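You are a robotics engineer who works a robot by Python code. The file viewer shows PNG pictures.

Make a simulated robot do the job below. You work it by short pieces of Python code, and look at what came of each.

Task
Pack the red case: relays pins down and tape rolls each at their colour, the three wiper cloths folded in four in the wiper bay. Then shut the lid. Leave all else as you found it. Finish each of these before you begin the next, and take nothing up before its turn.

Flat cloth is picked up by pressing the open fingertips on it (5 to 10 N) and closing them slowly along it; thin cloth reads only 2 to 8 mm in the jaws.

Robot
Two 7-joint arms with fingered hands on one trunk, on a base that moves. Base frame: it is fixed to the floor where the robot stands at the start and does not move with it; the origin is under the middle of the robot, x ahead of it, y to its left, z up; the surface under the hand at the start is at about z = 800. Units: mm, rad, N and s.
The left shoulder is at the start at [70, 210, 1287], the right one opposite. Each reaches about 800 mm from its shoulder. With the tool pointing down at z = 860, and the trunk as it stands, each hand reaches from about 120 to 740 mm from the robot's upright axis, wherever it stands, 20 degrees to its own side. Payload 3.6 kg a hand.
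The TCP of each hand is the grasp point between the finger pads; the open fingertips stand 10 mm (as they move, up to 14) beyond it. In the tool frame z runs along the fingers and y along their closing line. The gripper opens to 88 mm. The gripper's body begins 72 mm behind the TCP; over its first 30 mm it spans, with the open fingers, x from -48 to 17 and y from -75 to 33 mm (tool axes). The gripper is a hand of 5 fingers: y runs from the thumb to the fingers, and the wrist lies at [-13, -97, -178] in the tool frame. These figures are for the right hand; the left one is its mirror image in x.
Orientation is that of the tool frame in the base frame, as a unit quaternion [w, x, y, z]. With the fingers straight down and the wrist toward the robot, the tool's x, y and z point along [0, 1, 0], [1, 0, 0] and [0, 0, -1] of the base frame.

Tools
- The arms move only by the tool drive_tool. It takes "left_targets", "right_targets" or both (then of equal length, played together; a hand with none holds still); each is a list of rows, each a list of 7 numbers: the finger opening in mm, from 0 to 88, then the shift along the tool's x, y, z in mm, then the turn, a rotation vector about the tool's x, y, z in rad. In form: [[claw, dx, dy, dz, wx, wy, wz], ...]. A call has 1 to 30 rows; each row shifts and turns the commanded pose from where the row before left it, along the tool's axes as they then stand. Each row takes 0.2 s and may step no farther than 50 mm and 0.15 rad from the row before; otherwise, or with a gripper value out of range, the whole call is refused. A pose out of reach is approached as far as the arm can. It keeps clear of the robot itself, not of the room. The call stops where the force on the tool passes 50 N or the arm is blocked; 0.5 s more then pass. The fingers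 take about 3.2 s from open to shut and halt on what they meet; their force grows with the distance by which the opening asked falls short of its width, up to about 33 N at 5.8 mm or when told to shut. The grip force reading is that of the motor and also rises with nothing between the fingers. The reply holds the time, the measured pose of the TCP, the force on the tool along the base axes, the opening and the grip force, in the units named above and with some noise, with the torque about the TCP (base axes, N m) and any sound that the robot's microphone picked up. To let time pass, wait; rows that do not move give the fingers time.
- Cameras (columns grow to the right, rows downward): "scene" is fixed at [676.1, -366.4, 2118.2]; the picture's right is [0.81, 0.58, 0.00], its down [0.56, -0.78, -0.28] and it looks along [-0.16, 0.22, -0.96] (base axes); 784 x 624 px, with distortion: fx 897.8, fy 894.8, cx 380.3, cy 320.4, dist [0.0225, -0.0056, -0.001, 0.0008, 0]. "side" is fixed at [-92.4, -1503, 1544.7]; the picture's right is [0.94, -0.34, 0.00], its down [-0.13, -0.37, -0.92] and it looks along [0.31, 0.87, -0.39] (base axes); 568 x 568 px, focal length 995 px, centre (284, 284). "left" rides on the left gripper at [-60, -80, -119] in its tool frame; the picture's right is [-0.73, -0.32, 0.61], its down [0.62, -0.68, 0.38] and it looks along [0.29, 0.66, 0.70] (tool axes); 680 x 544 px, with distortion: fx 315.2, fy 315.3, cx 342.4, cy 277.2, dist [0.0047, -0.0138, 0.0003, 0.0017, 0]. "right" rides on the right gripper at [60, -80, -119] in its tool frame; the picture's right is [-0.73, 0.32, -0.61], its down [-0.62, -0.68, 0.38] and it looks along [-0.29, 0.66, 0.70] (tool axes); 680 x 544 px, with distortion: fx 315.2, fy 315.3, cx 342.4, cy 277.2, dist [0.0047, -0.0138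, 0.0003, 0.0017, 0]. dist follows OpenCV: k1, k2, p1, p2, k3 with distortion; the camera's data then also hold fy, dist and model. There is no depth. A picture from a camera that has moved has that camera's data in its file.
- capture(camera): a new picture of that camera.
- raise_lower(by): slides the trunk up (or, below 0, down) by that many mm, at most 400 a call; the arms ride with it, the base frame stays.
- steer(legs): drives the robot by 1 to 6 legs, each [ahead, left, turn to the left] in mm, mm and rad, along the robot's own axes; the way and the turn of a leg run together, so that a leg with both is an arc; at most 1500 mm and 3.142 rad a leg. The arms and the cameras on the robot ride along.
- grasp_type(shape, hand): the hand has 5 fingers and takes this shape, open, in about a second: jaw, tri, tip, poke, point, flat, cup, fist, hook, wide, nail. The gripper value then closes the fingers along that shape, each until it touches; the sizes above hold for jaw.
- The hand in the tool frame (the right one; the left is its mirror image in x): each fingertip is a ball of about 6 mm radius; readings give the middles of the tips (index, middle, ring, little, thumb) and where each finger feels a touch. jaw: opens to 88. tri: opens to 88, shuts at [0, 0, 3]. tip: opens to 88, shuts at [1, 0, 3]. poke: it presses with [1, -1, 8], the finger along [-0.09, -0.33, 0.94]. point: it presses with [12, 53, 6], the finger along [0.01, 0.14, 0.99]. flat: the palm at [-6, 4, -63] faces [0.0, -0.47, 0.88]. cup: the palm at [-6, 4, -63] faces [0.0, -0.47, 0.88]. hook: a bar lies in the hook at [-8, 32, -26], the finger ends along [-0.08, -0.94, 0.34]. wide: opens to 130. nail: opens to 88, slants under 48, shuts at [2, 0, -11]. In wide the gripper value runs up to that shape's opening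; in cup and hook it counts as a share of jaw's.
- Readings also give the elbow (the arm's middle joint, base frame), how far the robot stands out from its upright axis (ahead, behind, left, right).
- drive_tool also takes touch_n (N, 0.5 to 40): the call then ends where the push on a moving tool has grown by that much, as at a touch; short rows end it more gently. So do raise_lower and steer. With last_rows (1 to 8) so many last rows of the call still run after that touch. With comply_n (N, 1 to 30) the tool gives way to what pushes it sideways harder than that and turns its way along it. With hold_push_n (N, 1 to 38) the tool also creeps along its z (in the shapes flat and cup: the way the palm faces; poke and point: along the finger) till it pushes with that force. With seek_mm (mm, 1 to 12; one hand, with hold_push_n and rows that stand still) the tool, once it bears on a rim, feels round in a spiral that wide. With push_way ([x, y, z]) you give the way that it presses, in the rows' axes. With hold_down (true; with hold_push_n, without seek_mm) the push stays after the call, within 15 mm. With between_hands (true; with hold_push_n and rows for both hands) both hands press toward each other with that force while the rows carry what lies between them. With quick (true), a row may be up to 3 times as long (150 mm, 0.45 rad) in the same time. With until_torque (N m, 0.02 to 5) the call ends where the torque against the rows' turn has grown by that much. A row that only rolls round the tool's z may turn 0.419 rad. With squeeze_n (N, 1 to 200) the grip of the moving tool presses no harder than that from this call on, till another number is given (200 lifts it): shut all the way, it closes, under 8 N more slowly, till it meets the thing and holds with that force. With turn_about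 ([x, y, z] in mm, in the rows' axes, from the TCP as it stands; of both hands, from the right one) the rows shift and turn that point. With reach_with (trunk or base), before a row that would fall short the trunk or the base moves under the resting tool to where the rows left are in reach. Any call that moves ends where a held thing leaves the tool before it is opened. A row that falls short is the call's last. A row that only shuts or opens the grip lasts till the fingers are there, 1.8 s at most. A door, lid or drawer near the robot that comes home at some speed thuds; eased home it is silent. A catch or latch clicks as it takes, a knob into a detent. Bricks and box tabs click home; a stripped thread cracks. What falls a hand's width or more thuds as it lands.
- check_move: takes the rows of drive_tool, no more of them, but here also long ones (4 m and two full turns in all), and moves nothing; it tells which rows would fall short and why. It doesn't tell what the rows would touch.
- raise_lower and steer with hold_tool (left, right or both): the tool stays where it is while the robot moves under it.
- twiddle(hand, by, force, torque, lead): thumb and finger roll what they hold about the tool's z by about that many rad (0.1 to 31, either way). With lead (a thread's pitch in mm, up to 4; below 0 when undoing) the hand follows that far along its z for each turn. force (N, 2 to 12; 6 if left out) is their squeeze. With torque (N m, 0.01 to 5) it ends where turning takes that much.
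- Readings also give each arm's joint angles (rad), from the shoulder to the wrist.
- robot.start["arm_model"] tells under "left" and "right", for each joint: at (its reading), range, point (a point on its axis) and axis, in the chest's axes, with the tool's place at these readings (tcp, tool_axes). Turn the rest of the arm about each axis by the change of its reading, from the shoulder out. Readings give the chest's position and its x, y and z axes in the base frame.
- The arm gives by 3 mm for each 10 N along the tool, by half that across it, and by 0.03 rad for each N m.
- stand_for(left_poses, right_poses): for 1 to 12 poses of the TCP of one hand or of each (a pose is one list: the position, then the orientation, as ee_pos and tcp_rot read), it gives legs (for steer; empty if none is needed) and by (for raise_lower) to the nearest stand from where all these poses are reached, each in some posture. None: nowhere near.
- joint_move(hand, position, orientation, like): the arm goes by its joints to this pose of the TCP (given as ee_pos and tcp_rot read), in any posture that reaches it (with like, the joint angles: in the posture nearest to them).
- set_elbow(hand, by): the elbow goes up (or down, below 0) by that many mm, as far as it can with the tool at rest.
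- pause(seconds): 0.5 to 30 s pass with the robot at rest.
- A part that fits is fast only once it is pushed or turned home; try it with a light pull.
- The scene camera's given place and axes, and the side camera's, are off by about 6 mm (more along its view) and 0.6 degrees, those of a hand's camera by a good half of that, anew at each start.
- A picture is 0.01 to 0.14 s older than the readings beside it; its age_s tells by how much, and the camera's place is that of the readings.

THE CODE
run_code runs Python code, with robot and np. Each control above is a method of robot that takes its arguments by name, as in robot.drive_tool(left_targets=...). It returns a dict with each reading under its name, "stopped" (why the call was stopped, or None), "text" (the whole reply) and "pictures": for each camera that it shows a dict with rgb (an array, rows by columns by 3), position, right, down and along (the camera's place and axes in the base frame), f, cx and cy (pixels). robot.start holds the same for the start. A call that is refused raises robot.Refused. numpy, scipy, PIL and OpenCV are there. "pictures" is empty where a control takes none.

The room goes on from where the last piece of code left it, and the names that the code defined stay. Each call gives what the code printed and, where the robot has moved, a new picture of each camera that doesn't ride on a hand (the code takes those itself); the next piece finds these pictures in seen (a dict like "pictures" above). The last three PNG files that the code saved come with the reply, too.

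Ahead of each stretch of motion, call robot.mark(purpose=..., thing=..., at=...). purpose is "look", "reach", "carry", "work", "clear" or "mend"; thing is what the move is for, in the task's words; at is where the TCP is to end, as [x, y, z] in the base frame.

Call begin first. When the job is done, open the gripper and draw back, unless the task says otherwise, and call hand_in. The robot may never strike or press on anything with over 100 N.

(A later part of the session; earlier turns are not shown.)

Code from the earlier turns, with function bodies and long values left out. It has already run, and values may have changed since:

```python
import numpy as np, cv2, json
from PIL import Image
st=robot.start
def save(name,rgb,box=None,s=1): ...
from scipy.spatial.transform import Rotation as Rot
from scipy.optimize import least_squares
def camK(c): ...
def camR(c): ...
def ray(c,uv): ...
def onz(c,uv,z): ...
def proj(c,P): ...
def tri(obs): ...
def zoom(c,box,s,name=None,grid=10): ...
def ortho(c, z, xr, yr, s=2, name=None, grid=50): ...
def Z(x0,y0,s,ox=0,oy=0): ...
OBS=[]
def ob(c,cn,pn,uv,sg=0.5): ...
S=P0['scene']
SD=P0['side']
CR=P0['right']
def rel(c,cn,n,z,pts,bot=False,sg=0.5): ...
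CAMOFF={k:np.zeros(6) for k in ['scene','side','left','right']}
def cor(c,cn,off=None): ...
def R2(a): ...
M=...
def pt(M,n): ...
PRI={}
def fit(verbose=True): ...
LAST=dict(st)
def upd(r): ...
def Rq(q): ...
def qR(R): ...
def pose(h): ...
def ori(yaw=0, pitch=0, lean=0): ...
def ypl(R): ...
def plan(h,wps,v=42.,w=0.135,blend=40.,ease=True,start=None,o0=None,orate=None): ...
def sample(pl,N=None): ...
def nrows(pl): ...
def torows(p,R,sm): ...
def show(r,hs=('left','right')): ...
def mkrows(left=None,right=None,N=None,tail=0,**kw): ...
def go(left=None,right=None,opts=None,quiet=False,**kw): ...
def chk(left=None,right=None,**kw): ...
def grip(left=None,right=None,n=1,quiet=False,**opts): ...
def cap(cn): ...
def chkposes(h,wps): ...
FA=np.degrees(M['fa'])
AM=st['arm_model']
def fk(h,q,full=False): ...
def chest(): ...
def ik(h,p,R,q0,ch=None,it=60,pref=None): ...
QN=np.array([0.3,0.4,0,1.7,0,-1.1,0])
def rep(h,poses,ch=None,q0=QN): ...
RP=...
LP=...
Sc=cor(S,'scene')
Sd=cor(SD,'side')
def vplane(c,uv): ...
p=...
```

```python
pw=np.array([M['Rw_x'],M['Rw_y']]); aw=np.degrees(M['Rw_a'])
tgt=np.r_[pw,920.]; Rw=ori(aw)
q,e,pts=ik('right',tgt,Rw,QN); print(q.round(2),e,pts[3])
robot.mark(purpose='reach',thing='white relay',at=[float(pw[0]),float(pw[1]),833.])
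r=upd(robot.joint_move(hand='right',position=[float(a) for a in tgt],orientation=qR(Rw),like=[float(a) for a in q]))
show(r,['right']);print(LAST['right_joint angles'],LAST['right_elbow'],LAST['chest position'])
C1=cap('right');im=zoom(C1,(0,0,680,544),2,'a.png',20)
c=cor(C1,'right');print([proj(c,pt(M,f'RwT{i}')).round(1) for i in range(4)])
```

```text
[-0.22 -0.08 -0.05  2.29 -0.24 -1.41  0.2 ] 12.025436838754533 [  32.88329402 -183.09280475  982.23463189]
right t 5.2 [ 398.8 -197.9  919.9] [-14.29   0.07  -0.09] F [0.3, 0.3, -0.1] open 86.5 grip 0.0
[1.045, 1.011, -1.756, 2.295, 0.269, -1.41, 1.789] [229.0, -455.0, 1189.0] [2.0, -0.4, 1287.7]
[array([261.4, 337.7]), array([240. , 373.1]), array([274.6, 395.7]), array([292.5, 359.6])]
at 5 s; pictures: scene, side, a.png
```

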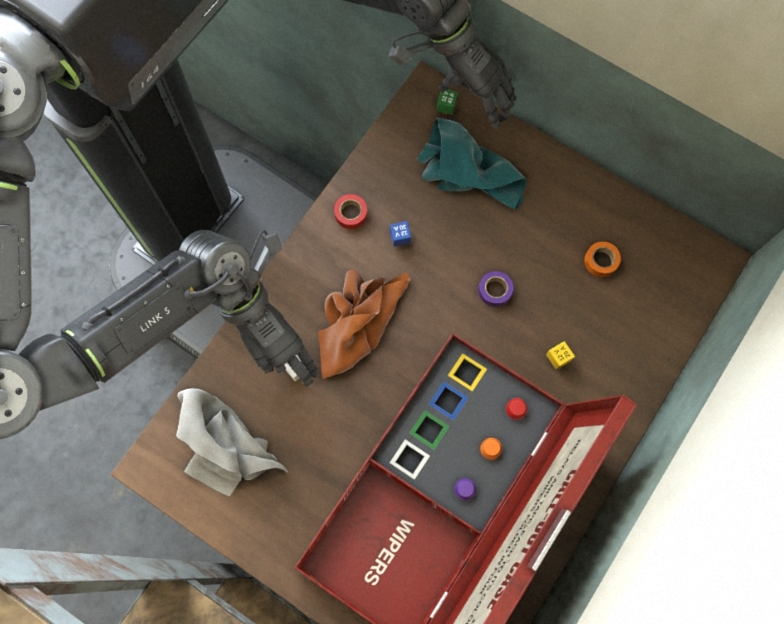

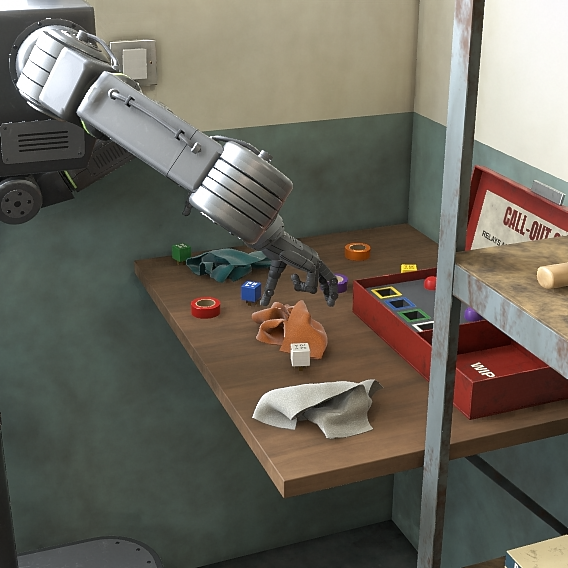

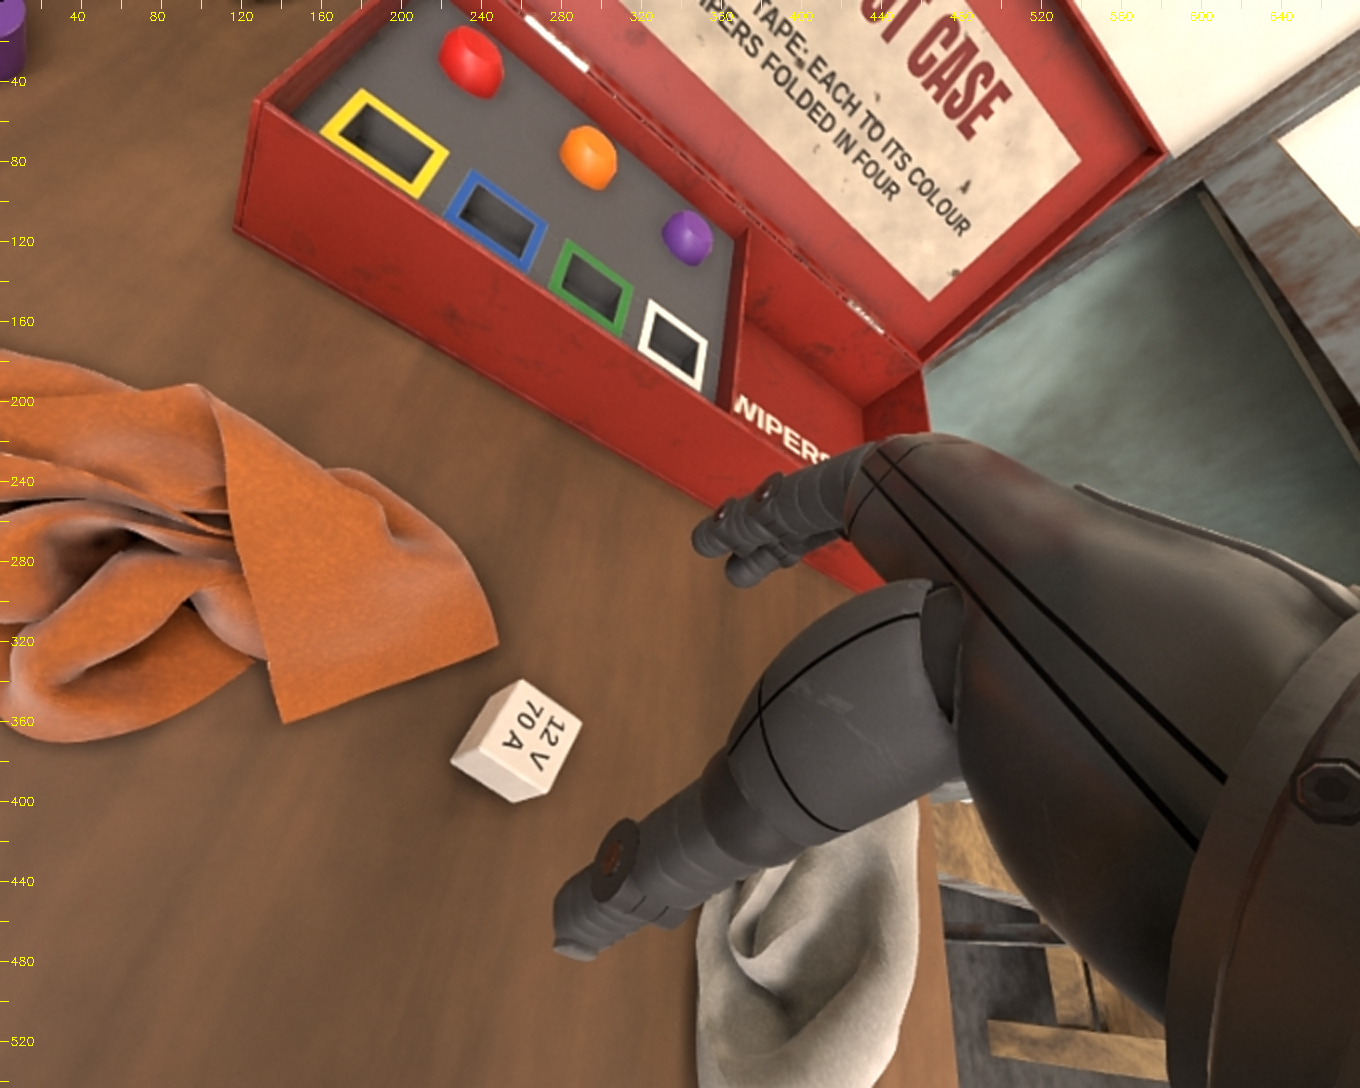

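```python
from scipy.ndimage import map_coordinates
def edgeline(c,A,B,rng=3.0,n=14,lo=0.15,hi=0.85):
    """A,B predicted pixel ends; find strongest colour edge near; return (point,dir), rms"""
    img=c['rgb'].astype(float);d=(B-A)/np.linalg.norm(B-A);nr=np.array([-d[1],d[0]])
    ts=np.linspace(lo,hi,n);offs=np.arange(-rng-1,rng+1.01,0.25);pts=[]
    for t in ts:
        base=A+(B-A)*t
        prof=0
        for e in(-0.7,0,0.7):
            q=base+e*d+offs[:,None]*nr
            prof=prof+np.array([map_coordinates(img[...,k],[q[:,1],q[:,0]],order=1,mode='nearest') for k in range(3)]).T
        g=np.linalg.norm(prof[4:]-prof[:-4],axis=1)*np.exp(-0.5*(offs[2:-2]/(rng*1.0))**2);o=offs[2:-2]
        i=g.argmax();m=(np.abs(o-o[i])<=1.0)&(g>0.5*g[i]);w=g[m]-0.5*g[i]
        pts.append([t,(o[m]*w).sum()/w.sum()])
    pts=np.array(pts)
    s=least_squares(lambda x:x[0]+x[1]*(pts[:,0]-.5)-pts[:,1],[np.median(pts[:,1]),0],loss='cauchy',f_scale=0.25)
    A2=A+nr*(s.x[0]-.5*s.x[1]);B2=B+nr*(s.x[0]+.5*s.x[1])
    return A2,B2,np.median(np.abs(s.fun))
def isect(l1,l2):
    t=np.linalg.solve(np.c_[l1[1]-l1[0],-(l2[1]-l2[0])],l2[0]-l1[0]);return l1[0]+t[0]*(l1[1]-l1[0])
def polyfit_px(c,uv,rng=2.5):
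    n=len(uv);L=[edgeline(c,uv[i],uv[(i+1)%n],rng) for i in range(n)]
    return np.array([isect(L[i-1],L[i]) for i in range(n)]),[round(l[2],2) for l in L]
def draw(c,polys,box,s,name=None):
    im=zoom(c,box,s,None,10)
    for P,col in polys:
        Q=(np.array(P)-np.array(box[:2])+0.5)*s-0.5
        for a in Q: cv2.circle(im,(int(round(a[0])),int(round(a[1]))),3,col,1)
    if name: Image.fromarray(im).save(name)
    return im
def frames(craw,cn,which='ybgw',add=True,rng=2.0):
    c=cor(craw,cn);out=[]
    for k in which:
        uv=proj(c,np.array([pt(M,f'F{k}{i}') for i in range(4)]))
        q,e=polyfit_px(c,uv,rng);print(k,(q-uv).round(1).tolist(),e);out.append((q,(0,255,255)))
        if add:
            for i in range(4): ob(craw,cn,f'F{k}{i}',q[i],0.4)
    return out
o=frames(C1,'right',add=False)
draw(C1,o,(110,0,380,210),5,'a.png')
c=cor(C1,'right')
uv=proj(c,np.array([pt(M,n) for n in ['RwT0','RwT3','RwT2','RwB2','RwB1','RwB0']]))
q,e=polyfit_px(c,uv,3);print(q-uv,e)
draw(C1,[(q,(0,255,255)),(uv,(255,0,0))],(210,320,310,420),9,'b.png')
```

```text
y [[-0.5, 1.4], [0.1, 0.8], [-1.0, 0.1], [-1.6, 0.8]] [np.float64(0.01), np.float64(0.01), np.float64(0.01), np.float64(0.03)]
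b [[-0.6, 1.3], [-0.3, 0.5], [-0.7, 0.2], [-1.0, 1.2]] [np.float64(0.05), np.float64(0.03), np.float64(0.05), np.float64(0.01)]
g [[0.6, -2.2], [-0.5, 0.6], [-0.8, 0.3], [-0.1, -2.4]] [np.float64(0.04), np.float64(0.02), np.float64(0.03), np.float64(0.05)]
w [[0.1, -2.1], [-0.8, 0.6], [-1.3, 0.3], [-0.9, -2.6]] [np.float64(0.04), np.float64(0.02), np.float64(0.06), np.float64(0.03)]
[[-0.72187121  1.16237151]
 [-1.31885973  1.07637225]
 [-1.18106791  0.29913481]
 [-1.73944348  0.76214429]
 [-1.50425767  0.68721916]
 [-1.27706859  0.61362545]] [np.float64(0.02), np.float64(0.02), np.float64(0.03), np.float64(0.04), np.float64(0.04), np.float64(0.05)]
at 5 s; pictures: a.png, b.png
```

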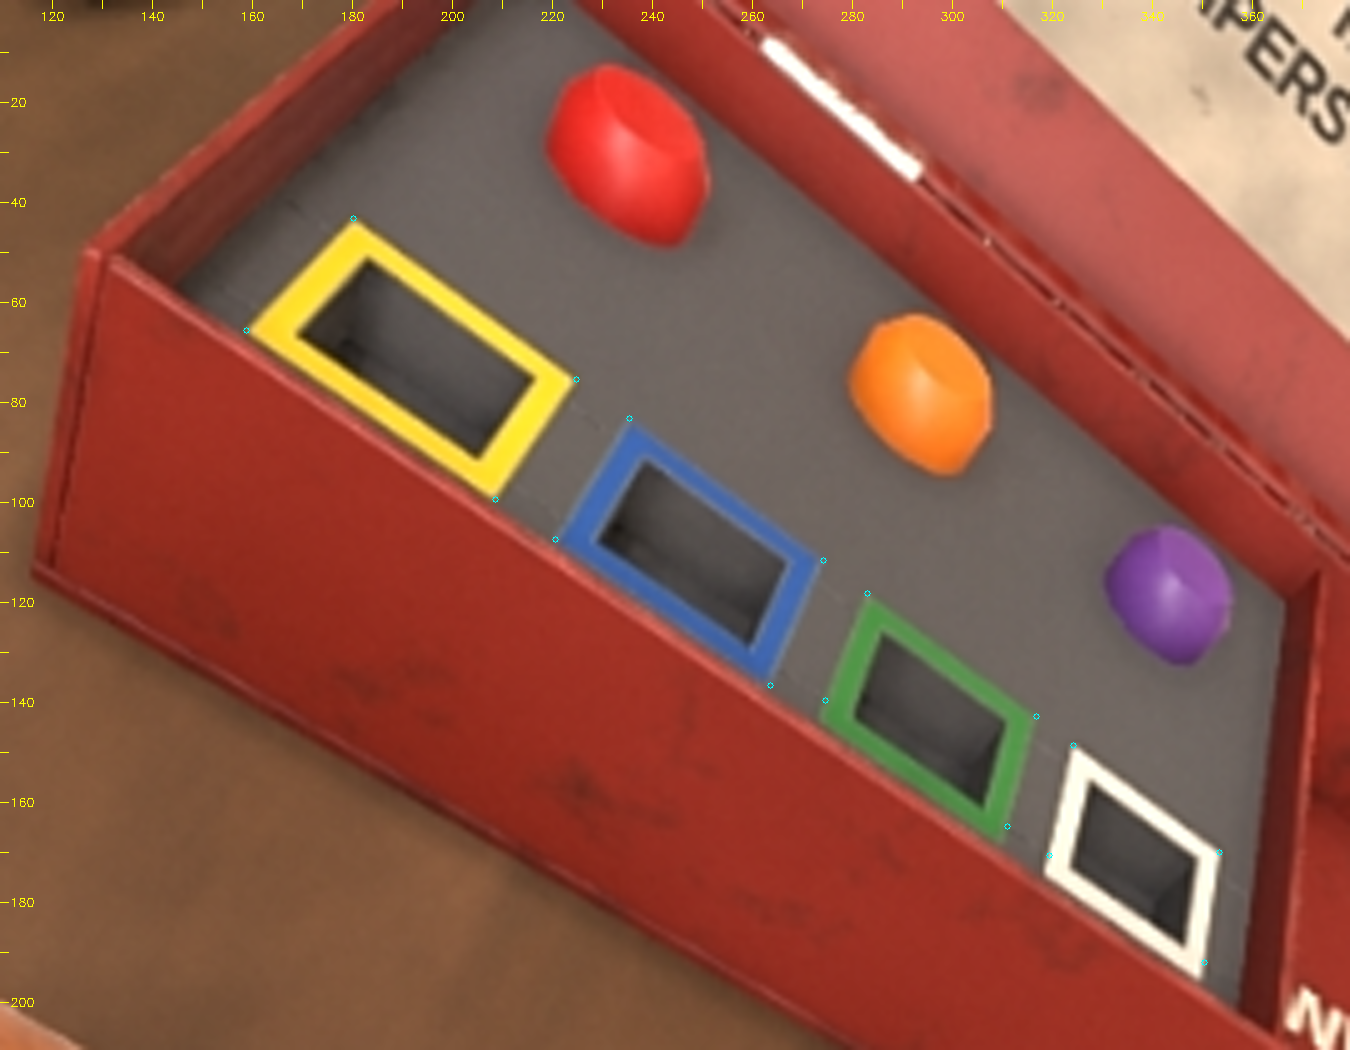

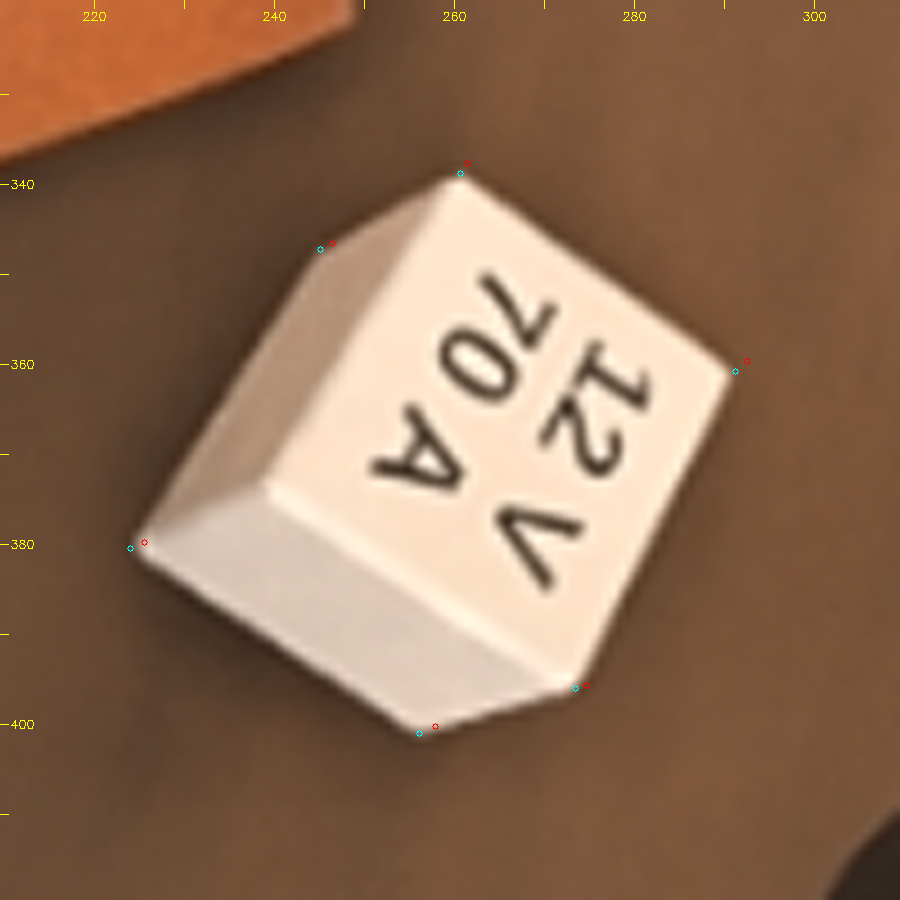

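```python
for n,u in zip(['RwT0','RwT3','RwT2','RwB2','RwB1','RwB0'],q): ob(C1,'right',n,u,0.4)
for k,(qq,_) in zip('ybgw',o):
    for i in (1,2): ob(C1,'right',f'F{k}{i}',qq[i],0.4)
OBS[:]=[a for a in OBS if not(a[2][0]=='F' and a[0] is CR)]
_=frames(CR,'right',rng=1.5)
z=Z(110,0,5)
ob(C1,'right','c0',z(86,248),0.8);ob(C1,'right','c0b',z(31,573),0.8);ob(C1,'right','hingeA0',z(765,43),0.7);ob(C1,'right','hingeA1',z(920,174),0.7)
ob(C1,'right','Pegr',z(655,113),0.8)
fit()
pw=np.array([M['Rw_x'],M['Rw_y']]); aw=np.degrees(M['Rw_a'])
ZG=M['zt']+M['rt']-6
robot.mark(purpose='reach',thing='white relay',at=[float(pw[0]),float(pw[1]),float(ZG)])
go(right=[(np.r_[pw,ZG+25],ori(aw),50),(np.r_[pw,ZG],ori(aw),46)],v=14)
C2=cap('right');zoom(C2,(180,200,480,480),4,'a.png',10)
print(LAST['right_fingertips'],LAST['right_elbow'])
```

```text
y [[-0.1, 0.5], [0.6, -0.2], [-0.3, -0.7], [-0.9, 0.1]] [np.float64(0.02), np.float64(0.02), np.float64(0.02), np.float64(0.02)]
b [[-0.1, 0.4], [0.3, -0.1], [-0.1, -0.4], [-0.4, 0.2]] [np.float64(0.02), np.float64(0.01), np.float64(0.03), np.float64(0.01)]
g [[0.0, 0.5], [0.2, -0.1], [-0.1, -0.4], [-0.4, 0.2]] [np.float64(0.03), np.float64(0.04), np.float64(0.01), np.float64(0.03)]
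w [[-0.1, 0.6], [0.2, -0.2], [-0.3, -0.5], [-0.5, 0.3]] [np.float64(0.05), np.float64(0.02), np.float64(0.03), np.float64(0.02)]
zt=803.2(1.6), zf=847.3(1.5), F=41.3(0.1), fx=612.1(1.2), fy=-61.5(1.3), fa=0.029(0.002), fp=50.8(0.1), rw=27.3(0.1), rh=26.4(0.3), rt=37.8(0.7), th=19.3(0.8), zpeg=863.0(1.6), Rb_x=403.4(1.0), Rb_y=65.2(1.2), Rb_a=-0.733(0.017), Rw_x=399.6(1.1), Rw_y=-197.9(1.4), Rw_a=-0.254(0.006), Ry_x=709.2(1.2), Ry_y=44.9(1.3), Ry_a=-0.402(0.010), Rg_x=331.7(1.2), Rg_y=295.6(1.3), Rg_a=-1.240(0.008), Tr_x=315.3(1.1), Tr_y=54.9(1.3), Tp_x=571.3(1.2), Tp_y=80.5(1.3), To_x=679.1(1.3), To_y=217.1(1.3), Pegr_x=699.2(1.4), Pegr_y=-66.0(1.4), Pego_x=702.4(1.4), Pego_y=-134.3(1.5), Pegp_x=703.9(1.5), Pegp_y=-203.1(1.6), t0_x=272.0(1.6), t0_y=-480.2(2.1), t1_x=247.0(1.6), t1_y=344.8(1.9), t2_x=863.1(1.8), t2_y=363.3(1.9), c0_x=563.0(1.2), c0_y=-29.4(1.3), c3_x=575.1(1.5), c3_y=-426.7(1.9), zc=863.9(1.5), hingeA0_x=751.6(1.6), hingeA0_y=-73.6(1.5), hingeA0_z=865.4(1.7), hingeA1_x=753.7(1.6), hingeA1_y=-112.6(1.6), hingeA1_z=865.9(1.8), lab0_x=778.1(1.7), lab0_y=-52.5(1.6), lab0_z=895.6(2.1), lid0_x=792.2(1.6), lid0_y=-23.9(1.5), lid0_z=1051.4(1.7)
scene [ 0.9 -0.3 -8.8] [-0.03 -0.03  0.16]
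side [ 0.1 -0.9 -2.2] [-0.19 -0.06  0.03]
left [1.1 0.5 2. ] [-0.12  0.11  0.29]
right [ 0.2 -1.4 -0.6] [ 0.11 -0.    0.08]
rms 0.5099705188243043 []
right t 7.3 [ 399.1 -198.2  834.9] [-14.29   0.07  -0.09] F [0.2, 0.2, -0.2] open 44.0 grip 0.0
   right joints allow a turn about the tool's z of [0.175, -1.396]
[[6.4, 29.0, 2.0], [-8.5, 27.8, 3.4], [-20.3, -6.1, -47.6], [-30.6, -7.0, -52.1], [-0.3, -27.8, 2.2]] [232.0, -435.0, 1152.0]
at 7 s; pictures: scene, side, a.png
```

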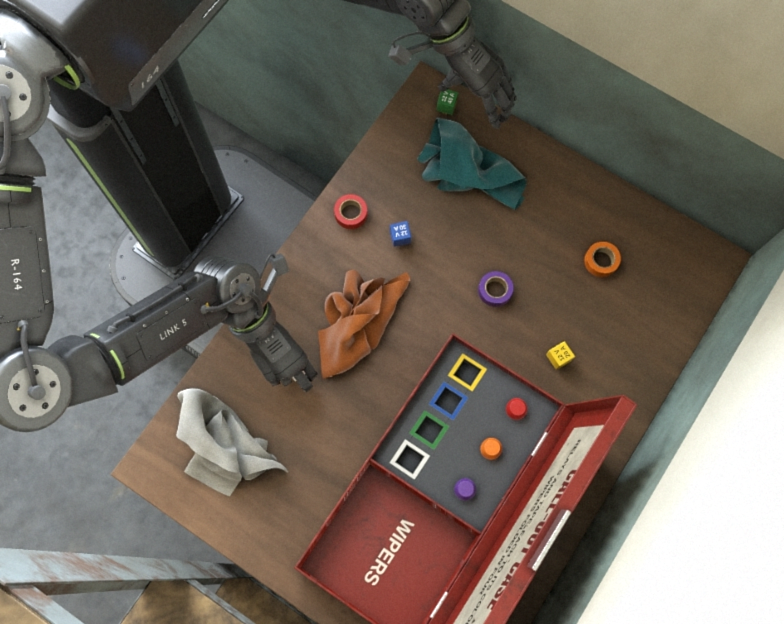

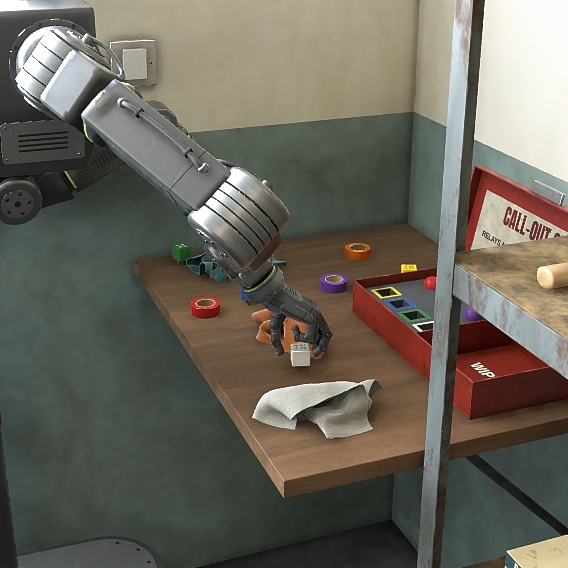

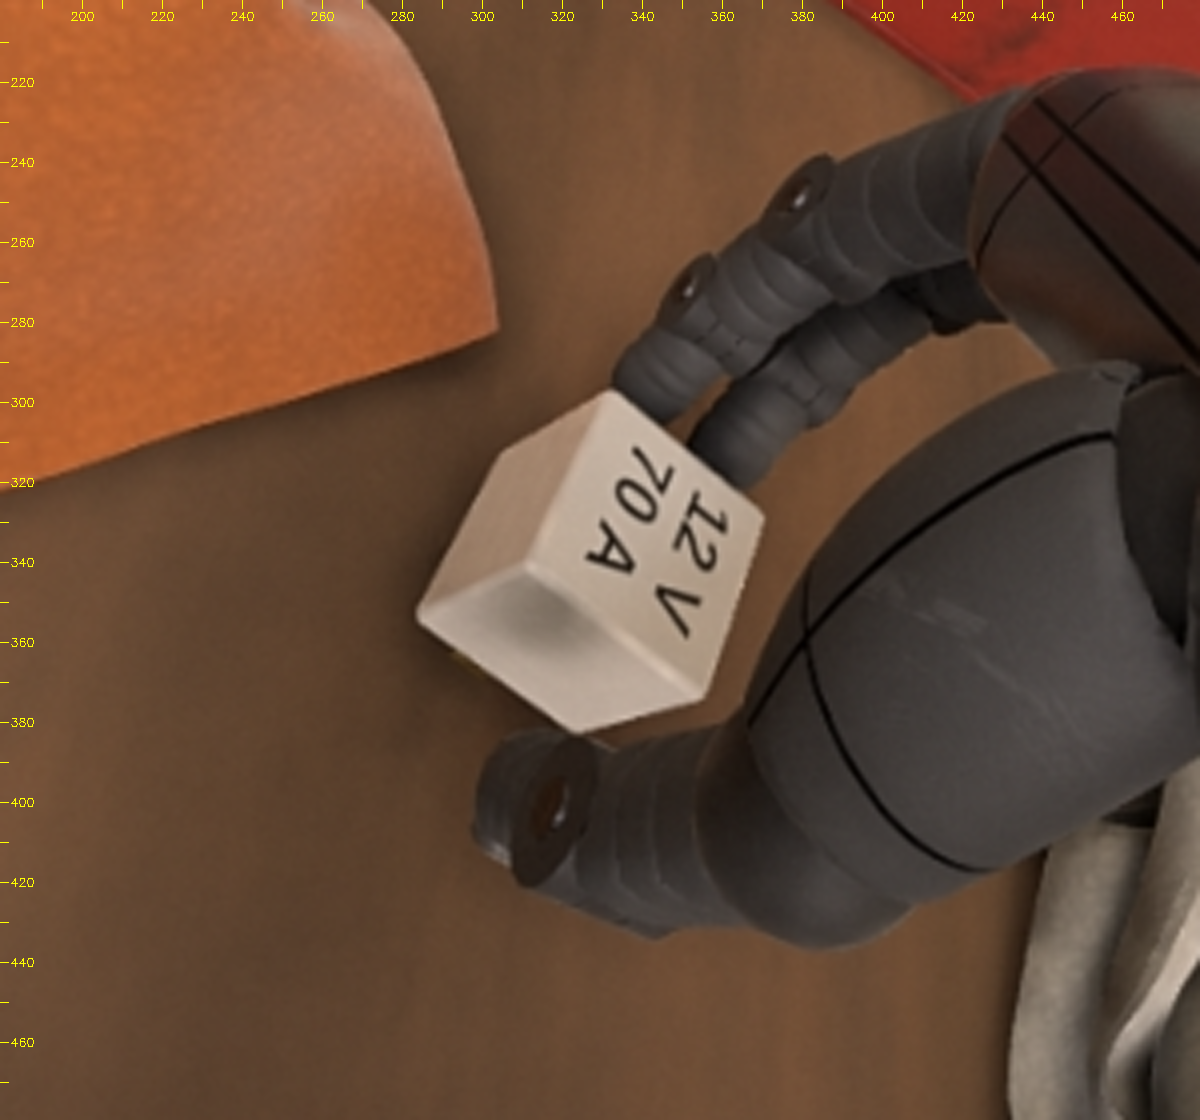

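```python
c=cor(C2,'right');nm=['RwT0','RwT3','RwT2','RwB2','RwB1','RwB0']
uv=proj(c,np.array([pt(M,n) for n in nm]));q,e=polyfit_px(c,uv,3);print((q-uv).round(1),e)
for n,u in zip(nm,q): ob(C2,'right',n,u,0.4)
r=grip(right=0,squeeze_n=15);print(r['text'])
C3=cap('right');zoom(C3,(240,240,440,440),5,'a.png',10)
```

```text
[[ 0.2  1.2]
 [-0.2  1. ]
 [ 0.3  0. ]
 [ 0.1  0.3]
 [ 0.6  0.5]
 [ 0.2  0.8]] [np.float64(0.02), np.float64(0.04), np.float64(0.04), np.float64(0.03), np.float64(0.04), np.float64(0.02)]
right t 9.2 [ 399.1 -198.1  834.8] [-14.29   0.07  -0.09] F [0.1, 0.1, -0.2] open 22.1 grip 15.0
   left_mean force [-0.06, 0.34, 0.41]
   right_mean force [0.2, 0.03, -0.18]
   right_touch [[7.2, 13.2, 2.8], [-7.9, 11.4, 3.6], None, None, [-0.6, -15.4, 2.5]]
   right joints allow a turn about the tool's z of [0.175, -1.396]
t: 9.2
left_ee_pos: [391.6, 265.4, 918.1]
left_tcp_rot: [-0.001, 0.707, 0.707, -0.001]
left_force: [0.0, 0.4, 0.4]
left_mean force: [-0.06, 0.34, 0.41]
left_moment: [-0.06, 0.03, -0.03]
left_opening: 87.6
left_gripper_force: 0.1
left_shape: jaw
left_fingertips: [[-5.0, 49.3, 1.1], [9.1, 49.5, 3.2], [22.6, 49.8, 0.2], [35.9, 47.9, -16.4], [-0.3, -50.2, 1.0]]
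left_joint angles: [-0.26, 0.195, 0.159, 2.286, 0.248, -1.396, 0.01]
left_elbow: [21.0, 274.0, 990.0]
right_ee_pos: [399.1, -198.1, 834.8]
right_tcp_rot: [0.0, 0.79, 0.614, 0.001]
right_force: [0.1, 0.1, -0.2]
right_mean force: [0.2, 0.03, -0.18]
right_moment: [-0.03, 0.0, -0.01]
right_opening: 22.1
right_gripper_force: 15.0
right_shape: tri
right_fingertips: [[6.7, 15.7, 2.2], [-8.7, 16.1, 2.8], [-21.2, -6.5, -50.1], [-29.7, -6.9, -56.0], [-0.5, -19.2, 1.6]]
right_touch: [[7.2, 13.2, 2.8], [-7.9, 11.4, 3.6], -, -, [-0.6, -15.4, 2.5]]
right_joint angles: [0.909, 0.908, -1.822, 2.056, 0.101, -1.271, 1.883]
right_elbow: [232.0, -435.0, 1152.0]
right joints allow a turn about the tool's z of: [0.175, -1.396]
trunk travel left (down, up): [-823.0, 117.0]
robot x, y, heading: [-3.8, 0.2, -0.002]
stands out: [460.0, 270.0, 330.0, 500.0]
chest position: [2.0, -0.4, 1287.0]
chest axes: [[1.0, 0.0, -0.0015], [0.0, 1.0, 0.0003], [0.0015, -0.0003, 1.0]]
at 9 s; pictures: scene, side, a.png
```

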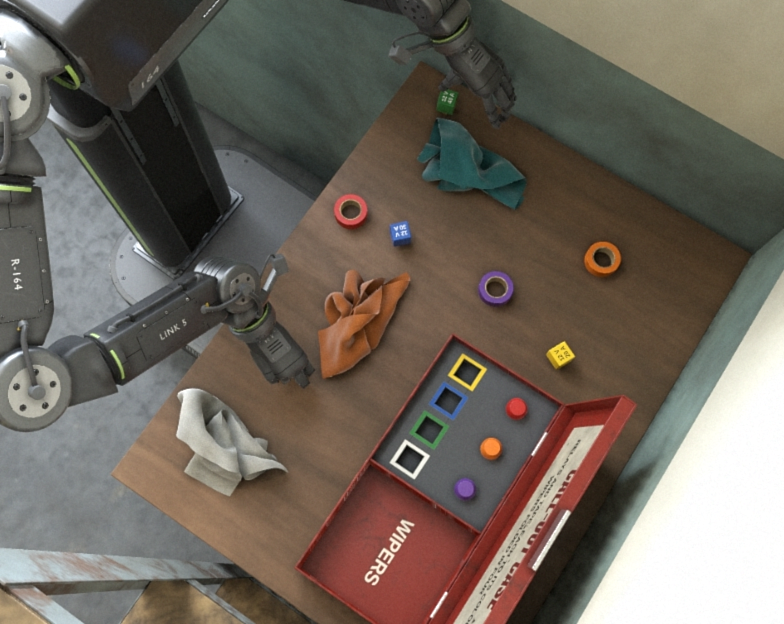

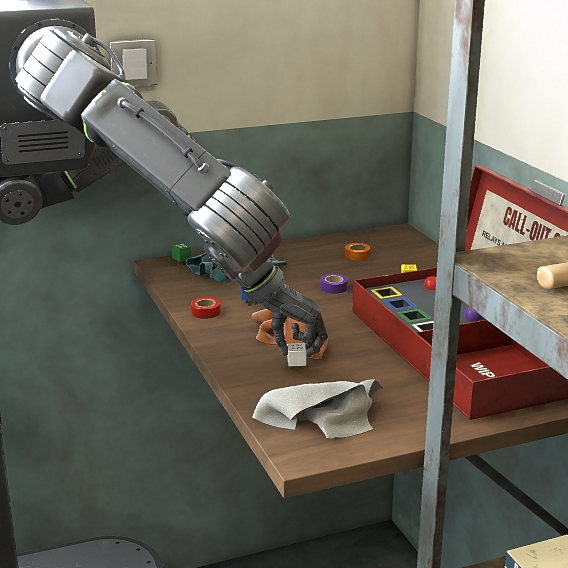

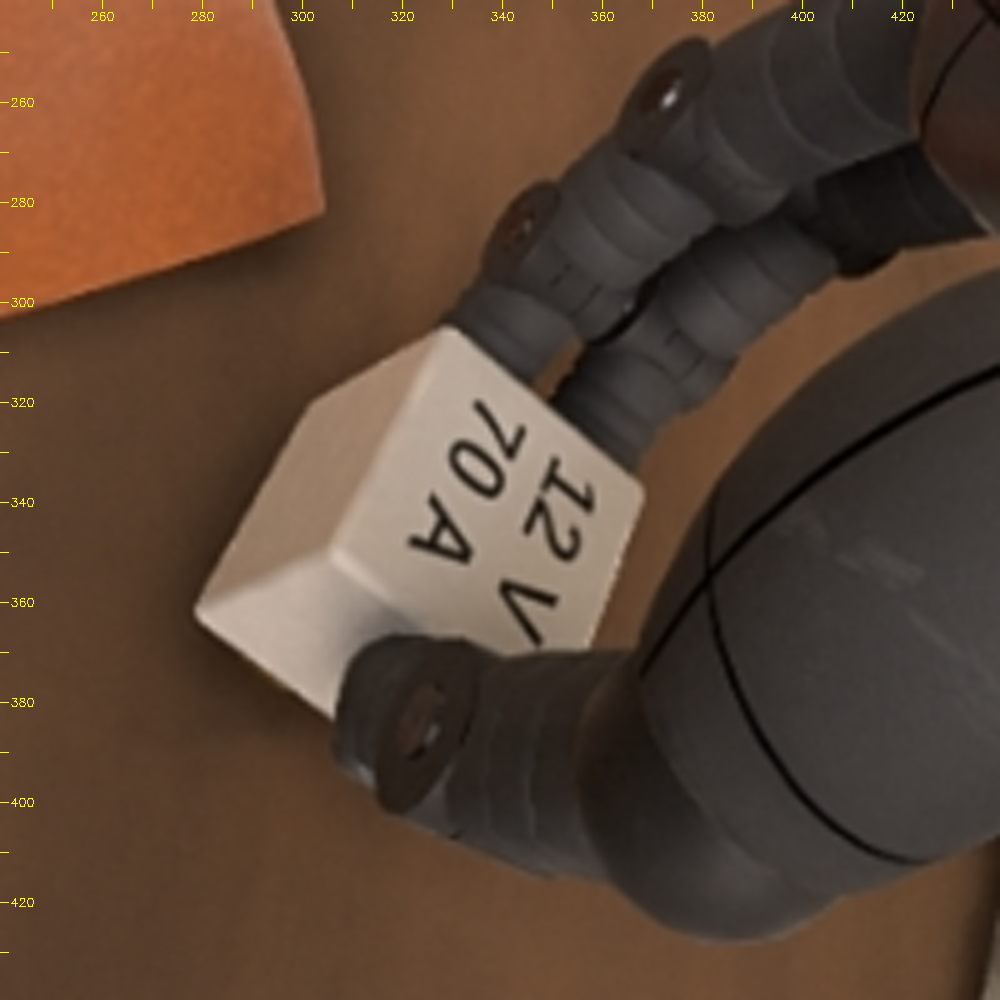

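```python
def cube_pts(x,w=None,hh=None):
    w=w or M['rw'];hh=hh or M['rh']
    Rm=Rot.from_euler('z',x[3])*Rot.from_rotvec([x[4],x[5],0])
    L=np.array([[sx*w/2,sy*w/2,zz] for zz in(0,-hh) for sx,sy in[(1,1),(-1,1),(-1,-1),(1,-1)]])
    return Rm.apply(L)+x[:3],Rm
FACES=[(0,1,2,3),(0,4,5,1),(1,5,6,2),(2,6,7,3),(3,7,4,0)]
def cube_edges(c,x):
    V,Rm=cube_pts(x);cen=V.mean(0);E={}
    for f in FACES:
        m=V[list(f)].mean(0)
        if (m-cen)@(c['position']-m)>0:
            for i in range(4):
                e=tuple(sorted((f[i],f[(i+1)%4])));E[e]=E.get(e,0)+1
    return E
def colmask(rgb,col):
    hsv=cv2.cvtColor(rgb,cv2.COLOR_RGB2HSV).astype(float);H,Sa,V=hsv[...,0],hsv[...,1],hsv[...,2]
    return {'w':(V>135)&(Sa<130),'b':(H>95)&(H<130)&(Sa>90),'g':(H>40)&(H<80)&(Sa>70),'y':(H>19)&(H<36)&(Sa>110)&(V>100)}[col]
def fitcube(c,x0,col,sig=(10,10,1.5,0.2,0.03,0.03),name='a.png',ranges=(8,5,3,2)):
    x=np.array(x0,float);x0=x.copy();img=c['rgb'].astype(float);mk=colmask(c['rgb'],col).astype(float)
    for rng in ranges:
        V,_=cube_pts(x);uv=proj(c,V);obs=[];cen=uv.mean(0)
        for (i,j),cnt in cube_edges(c,x).items():
            if cnt==2 and rng>3: continue
            A,B=uv[i],uv[j];d=(B-A)/np.linalg.norm(B-A);nr=np.array([-d[1],d[0]])
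            if nr@(A-cen)<0:nr=-nr
            offs=np.arange(-rng-1,rng+1.01,0.25)
            for t in np.linspace(.12,.88,10):
                b=A+(B-A)*t;qq=b+offs[:,None]*nr
                prof=sum(np.array([map_coordinates(img[...,k],[qq[:,1]+e*d[1],qq[:,0]+e*d[0]],order=1,mode='nearest') for k in range(3)]).T for e in(-.8,0,.8))/3
                g=np.linalg.norm(prof[4:]-prof[:-4],axis=1);o=offs[2:-2]
                k=g.argmax()
                if g[k]<6 or k in(0,len(g)-1): continue
                m=(np.abs(o-o[k])<=1.0)&(g>0.5*g[k]);w=g[m]-.5*g[k];p=b+nr*(o[m]*w).sum()/w.sum()
                pi=p-2.5*nr
                if map_coordinates(mk,[[pi[1]],[pi[0]]],order=1)[0]<0.5: continue
                obs.append((i,j,p,0.4 if cnt==1 else 0.9))
        def res(x):
            u=proj(c,cube_pts(x)[0]);r=[]
            for i,j,p,s in obs:
                d=u[j]-u[i];d=d/np.linalg.norm(d);r.append((d[0]*(p-u[i])[1]-d[1]*(p-u[i])[0])/s/2)
            return np.r_[r,(x-x0)/np.array(sig)]
        for fs in (2,0.6):
            sol=least_squares(res,x,loss='cauchy',f_scale=fs,x_scale=[1,1,1,.05,.05,.05]);x=sol.x
    uv=proj(c,cube_pts(x)[0]);cen=uv.mean(0).astype(int);box=(max(cen[0]-80,0),max(cen[1]-80,0),min(cen[0]+80,680),min(cen[1]+80,544))
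    im=draw(c,[([o[2] for o in obs],(0,255,255))],box,5)
    U=((uv-np.array(box[:2])+.5)*5-.5).round().astype(int)
    for i,j in cube_edges(c,x): cv2.line(im,tuple(map(int,U[i])),tuple(map(int,U[j])),(255,0,0),1)
    if name: Image.fromarray(im).save(name)
    return x,np.median(np.abs(sol.fun[:-6])),len(obs)
def inhand(h,x):
    p,R=pose(h);return R.inv().apply(x[:3]-p),R.inv()*cube_pts(x)[1]
x0=[M['Rw_x'],M['Rw_y'],M['zt']+M['rt'],M['Rw_a'],0,0]
x,e,n=fitcube(cor(C2,'right'),x0,'w',name='b.png');print(x.round(3),e,n,inhand('right',x)[0])
x0[0]-=4
x,e,n=fitcube(cor(C3,'right'),x0,'w');print(x.round(3),e,n,inhand('right',x)[0])
p,R=pose('right');c=cor(C2,'right')
tips=np.array([[6.4, 29.0, 2.0], [-8.5, 27.8, 3.4],[-0.3, -27.8, 2.2]])
draw(c,[(proj(c,p+R.apply(tips)),(0,255,255))],(270,260,400,440),6,'c.png');
```

```text
[ 3.99818e+02 -1.98533e+02  8.39990e+02 -2.63000e-01 -7.00000e-03
 -5.00000e-03] 0.20610887375611897 89 [-0.23423098  0.80876764 -5.18900854]
[ 3.94009e+02 -1.96571e+02  8.40663e+02 -2.83000e-01 -1.50000e-02
 -2.00000e-02] 0.11270587859446901 68 [ 0.23435223 -5.30352011 -5.86884379]
at 9 s; pictures: b.png, a.png, c.png
```

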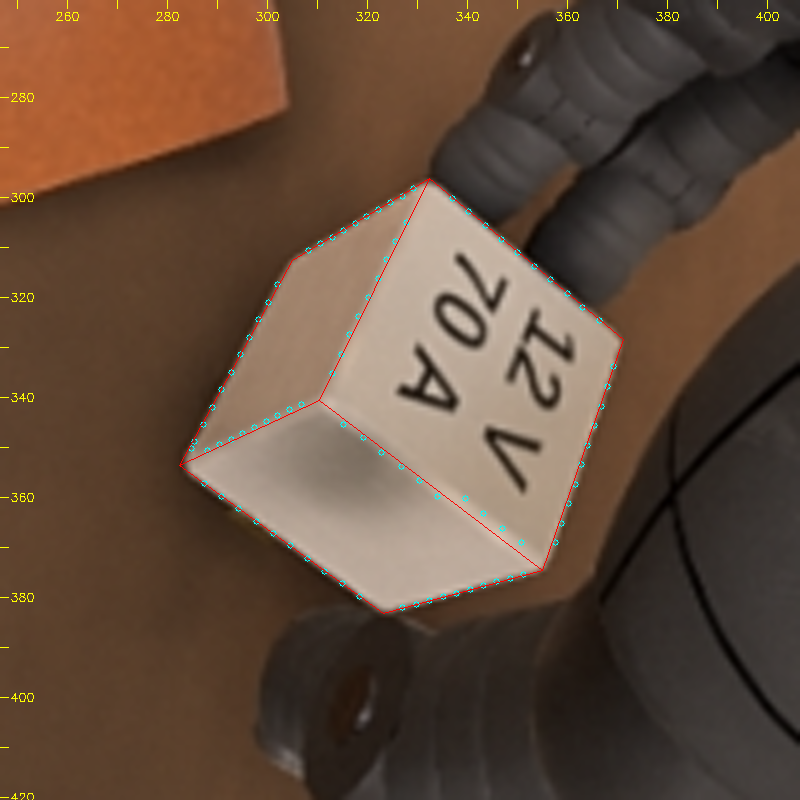

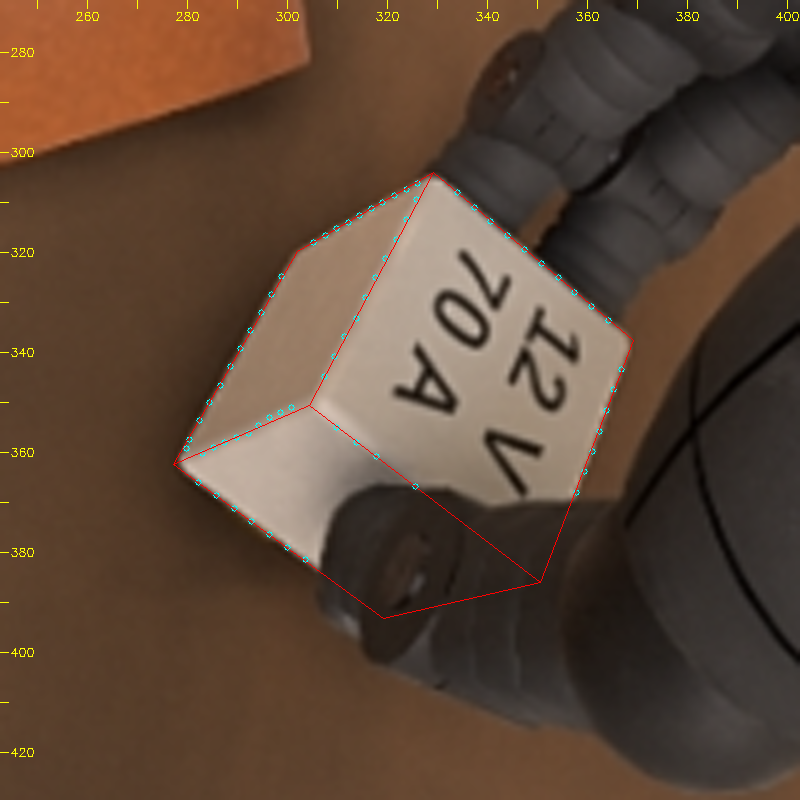

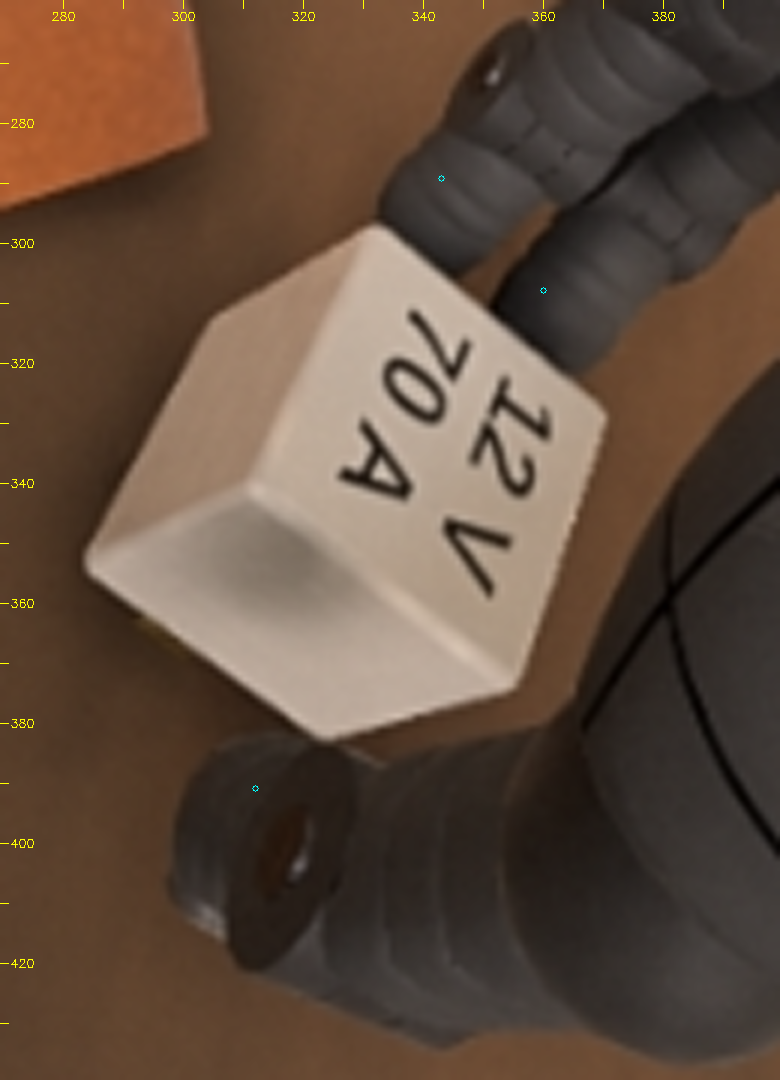

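```python
XPRI=[]
def fit(verbose=True):
    keys=list(M); cams=list(CAMOFF)
    x0=np.r_[[M[k] for k in keys],np.concatenate([CAMOFF[c] for c in cams])]
    groups={}
    for o in OBS: groups.setdefault(id(o[0]),[]).append(o)
    def res(x,det=False):
        m=dict(zip(keys,x)); offs={c:x[len(keys)+6*i:len(keys)+6*i+6] for i,c in enumerate(cams)}
        r=[];D=[]
        for g in groups.values():
            c=cor(g[0][0],g[0][1],offs[g[0][1]])
            e=proj(c,np.array([pt(m,o[2]) if isinstance(o[2],str) else o[2] for o in g]))-np.array([o[3] for o in g])
            r.append((e/np.array([o[4] for o in g])[:,None]).ravel())
            if det: D+= [(o[1],o[2],ee.round(1)) for o,ee in zip(g,e)]
        if det: return D
        for c in cams:
            k=1 if c in('scene','side') else 0.55
            r.append(offs[c]/(k*np.array([3.5,3.5,6 if k==1 else 3.5,.006,.006,.006])))
        for k,(v,s) in PRI.items(): r.append([(m[k]-v)/s])
        for f in XPRI: r.append(np.atleast_1d(f(m)))
        r.append((x[:len(keys)]-x0[:len(keys)])/500)
        return np.concatenate(r)
    sol=least_squares(res,x0,loss='soft_l1',f_scale=2,x_scale='jac')
    cov=np.linalg.pinv(sol.jac.T@sol.jac); sd=np.sqrt(np.diag(cov))
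    for k,v in zip(keys,sol.x): M[k]=v
    for i,c in enumerate(cams): CAMOFF[c]=sol.x[len(keys)+6*i:len(keys)+6*i+6]
    if verbose:
        print(', '.join(f"{k}={M[k]:.3f}" if k.endswith('a') else f"{k}={M[k]:.1f}({s:.1f})" for k,s in zip(keys,sd) if k[:2] not in('hi','la','li','t0','t1','t2')))
        for c in cams: print(c,CAMOFF[c][:3].round(1),np.degrees(CAMOFF[c][3:]).round(2))
        D=res(sol.x,True); print('rms',np.sqrt(np.mean([d[2]@d[2] for d in D])), [d for d in D if np.abs(d[2]).max()>1.5])
def addheld(craw,h,x,tag,ytool):
    c=cor(craw,h);V=proj(c,cube_pts(x)[0]);p,R=pose(h)
    M[f'R{tag}_x'],M[f'R{tag}_y'],M[f'R{tag}_a']=x[0],x[1],x[3]
    for i in range(4): ob(craw,h,f'R{tag}T{i}',V[i],0.9);ob(craw,h,f'R{tag}B{i}',V[i+4],0.9)
    XPRI.append(lambda m,p=p,R=R:(R.inv().apply(np.array([m[f'R{tag}_x'],m[f'R{tag}_y'],m['zt']+m['rt']-8])-p)[1]-ytool)/0.5)
addheld(C3,'right',x,'1',-1.8)
fit()
def sock(k): return pt(M,f'F{k}4')
def place_pose(h,tin,Rin,k,ztop):
    # tool pose that puts the held cube's top centre over socket k at height ztop, upright
    yaw=np.array([M['fa']+i*np.pi/2 for i in range(-4,5)])
    cands=[Rot.from_euler('z',a)*Rin.inv() for a in yaw]
    Rt=min(cands,key=lambda R:abs(ypl(R)[0]-PYAW))
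    return np.r_[sock(k)[:2],ztop]-Rt.apply(tin),Rt
PYAW=0
x,e,n=fitcube(cor(C3,'right'),[M['R1_x'],M['R1_y'],M['zt']+M['rt'],M['R1_a'],0,0],'w',name=None);x[4:]=0
tin,Rin=inhand('right',x);print(tin)
pp,Rp=place_pose('right',tin,Rin,'w',M['zf']+M['rt']+8);print(pp,ypl(Rp))
p,R=pose('right')
wps=[(p+[5,0,60],R),(np.r_[pp[0]-90,pp[1],925],Rp),(np.r_[pp[:2],925],Rp),(pp,Rp)]
chk(right=wps)
```

```text
zt=802.9(1.6), zf=847.0(1.5), F=41.3(0.1), fx=614.7(0.6), fy=-62.1(1.3), fa=0.031, fp=50.9(0.1), rw=27.3(0.1), rh=26.3(0.2), rt=37.8(0.6), th=19.2(0.8), zpeg=862.8(1.7), Rb_x=405.6(0.7), Rb_y=64.3(1.2), Rb_a=-0.731, Rw_x=402.1(0.6), Rw_y=-199.2(1.3), Rw_a=-0.251, Ry_x=711.8(0.7), Ry_y=44.5(1.3), Ry_a=-0.400, Rg_x=333.3(1.0), Rg_y=295.2(1.2), Rg_a=-1.238, Tr_x=317.4(0.8), Tr_y=53.8(1.2), Tp_x=573.7(0.8), Tp_y=80.0(1.3), To_x=681.6(0.9), To_y=217.1(1.3), Pegr_x=702.0(0.9), Pegr_y=-66.4(1.4), Pego_x=705.3(0.9), Pego_y=-134.9(1.5), Pegp_x=706.9(0.9), Pegp_y=-203.8(1.6), c0_x=565.4(0.7), c0_y=-30.0(1.2), c3_x=578.2(0.9), c3_y=-428.1(1.8), zc=863.8(1.6), R1_x=396.8(0.6), R1_y=-197.8(1.3), R1_a=-0.281
scene [  1.7  -0.1 -11.4] [-0.12 -0.    0.06]
side [ 3.4 -0.3 -4.4] [-0.18 -0.09 -0.05]
left [ 1.1 -0.6  3.1] [-0.11  0.08  0.21]
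right [ 1.1 -3.3  0.8] [ 0.09  0.08 -0.06]
rms 0.5237055622423414 []
[ 0.12908657 -2.7607012  -6.25256   ]
[ 622.29396271 -214.68374409  886.57264597] [ 3.67  0.07 -0.09]
9 rows
every row is in reach
right fingertips at the last pose, as now bent (base frame): [[638.0, -207.0, 883.0], [639.0, -222.0, 883.0], [618.0, -237.0, 936.0], [618.0, -246.0, 942.0], [604.0, -216.0, 884.0]]
at 9 s; pictures: scene, side
```

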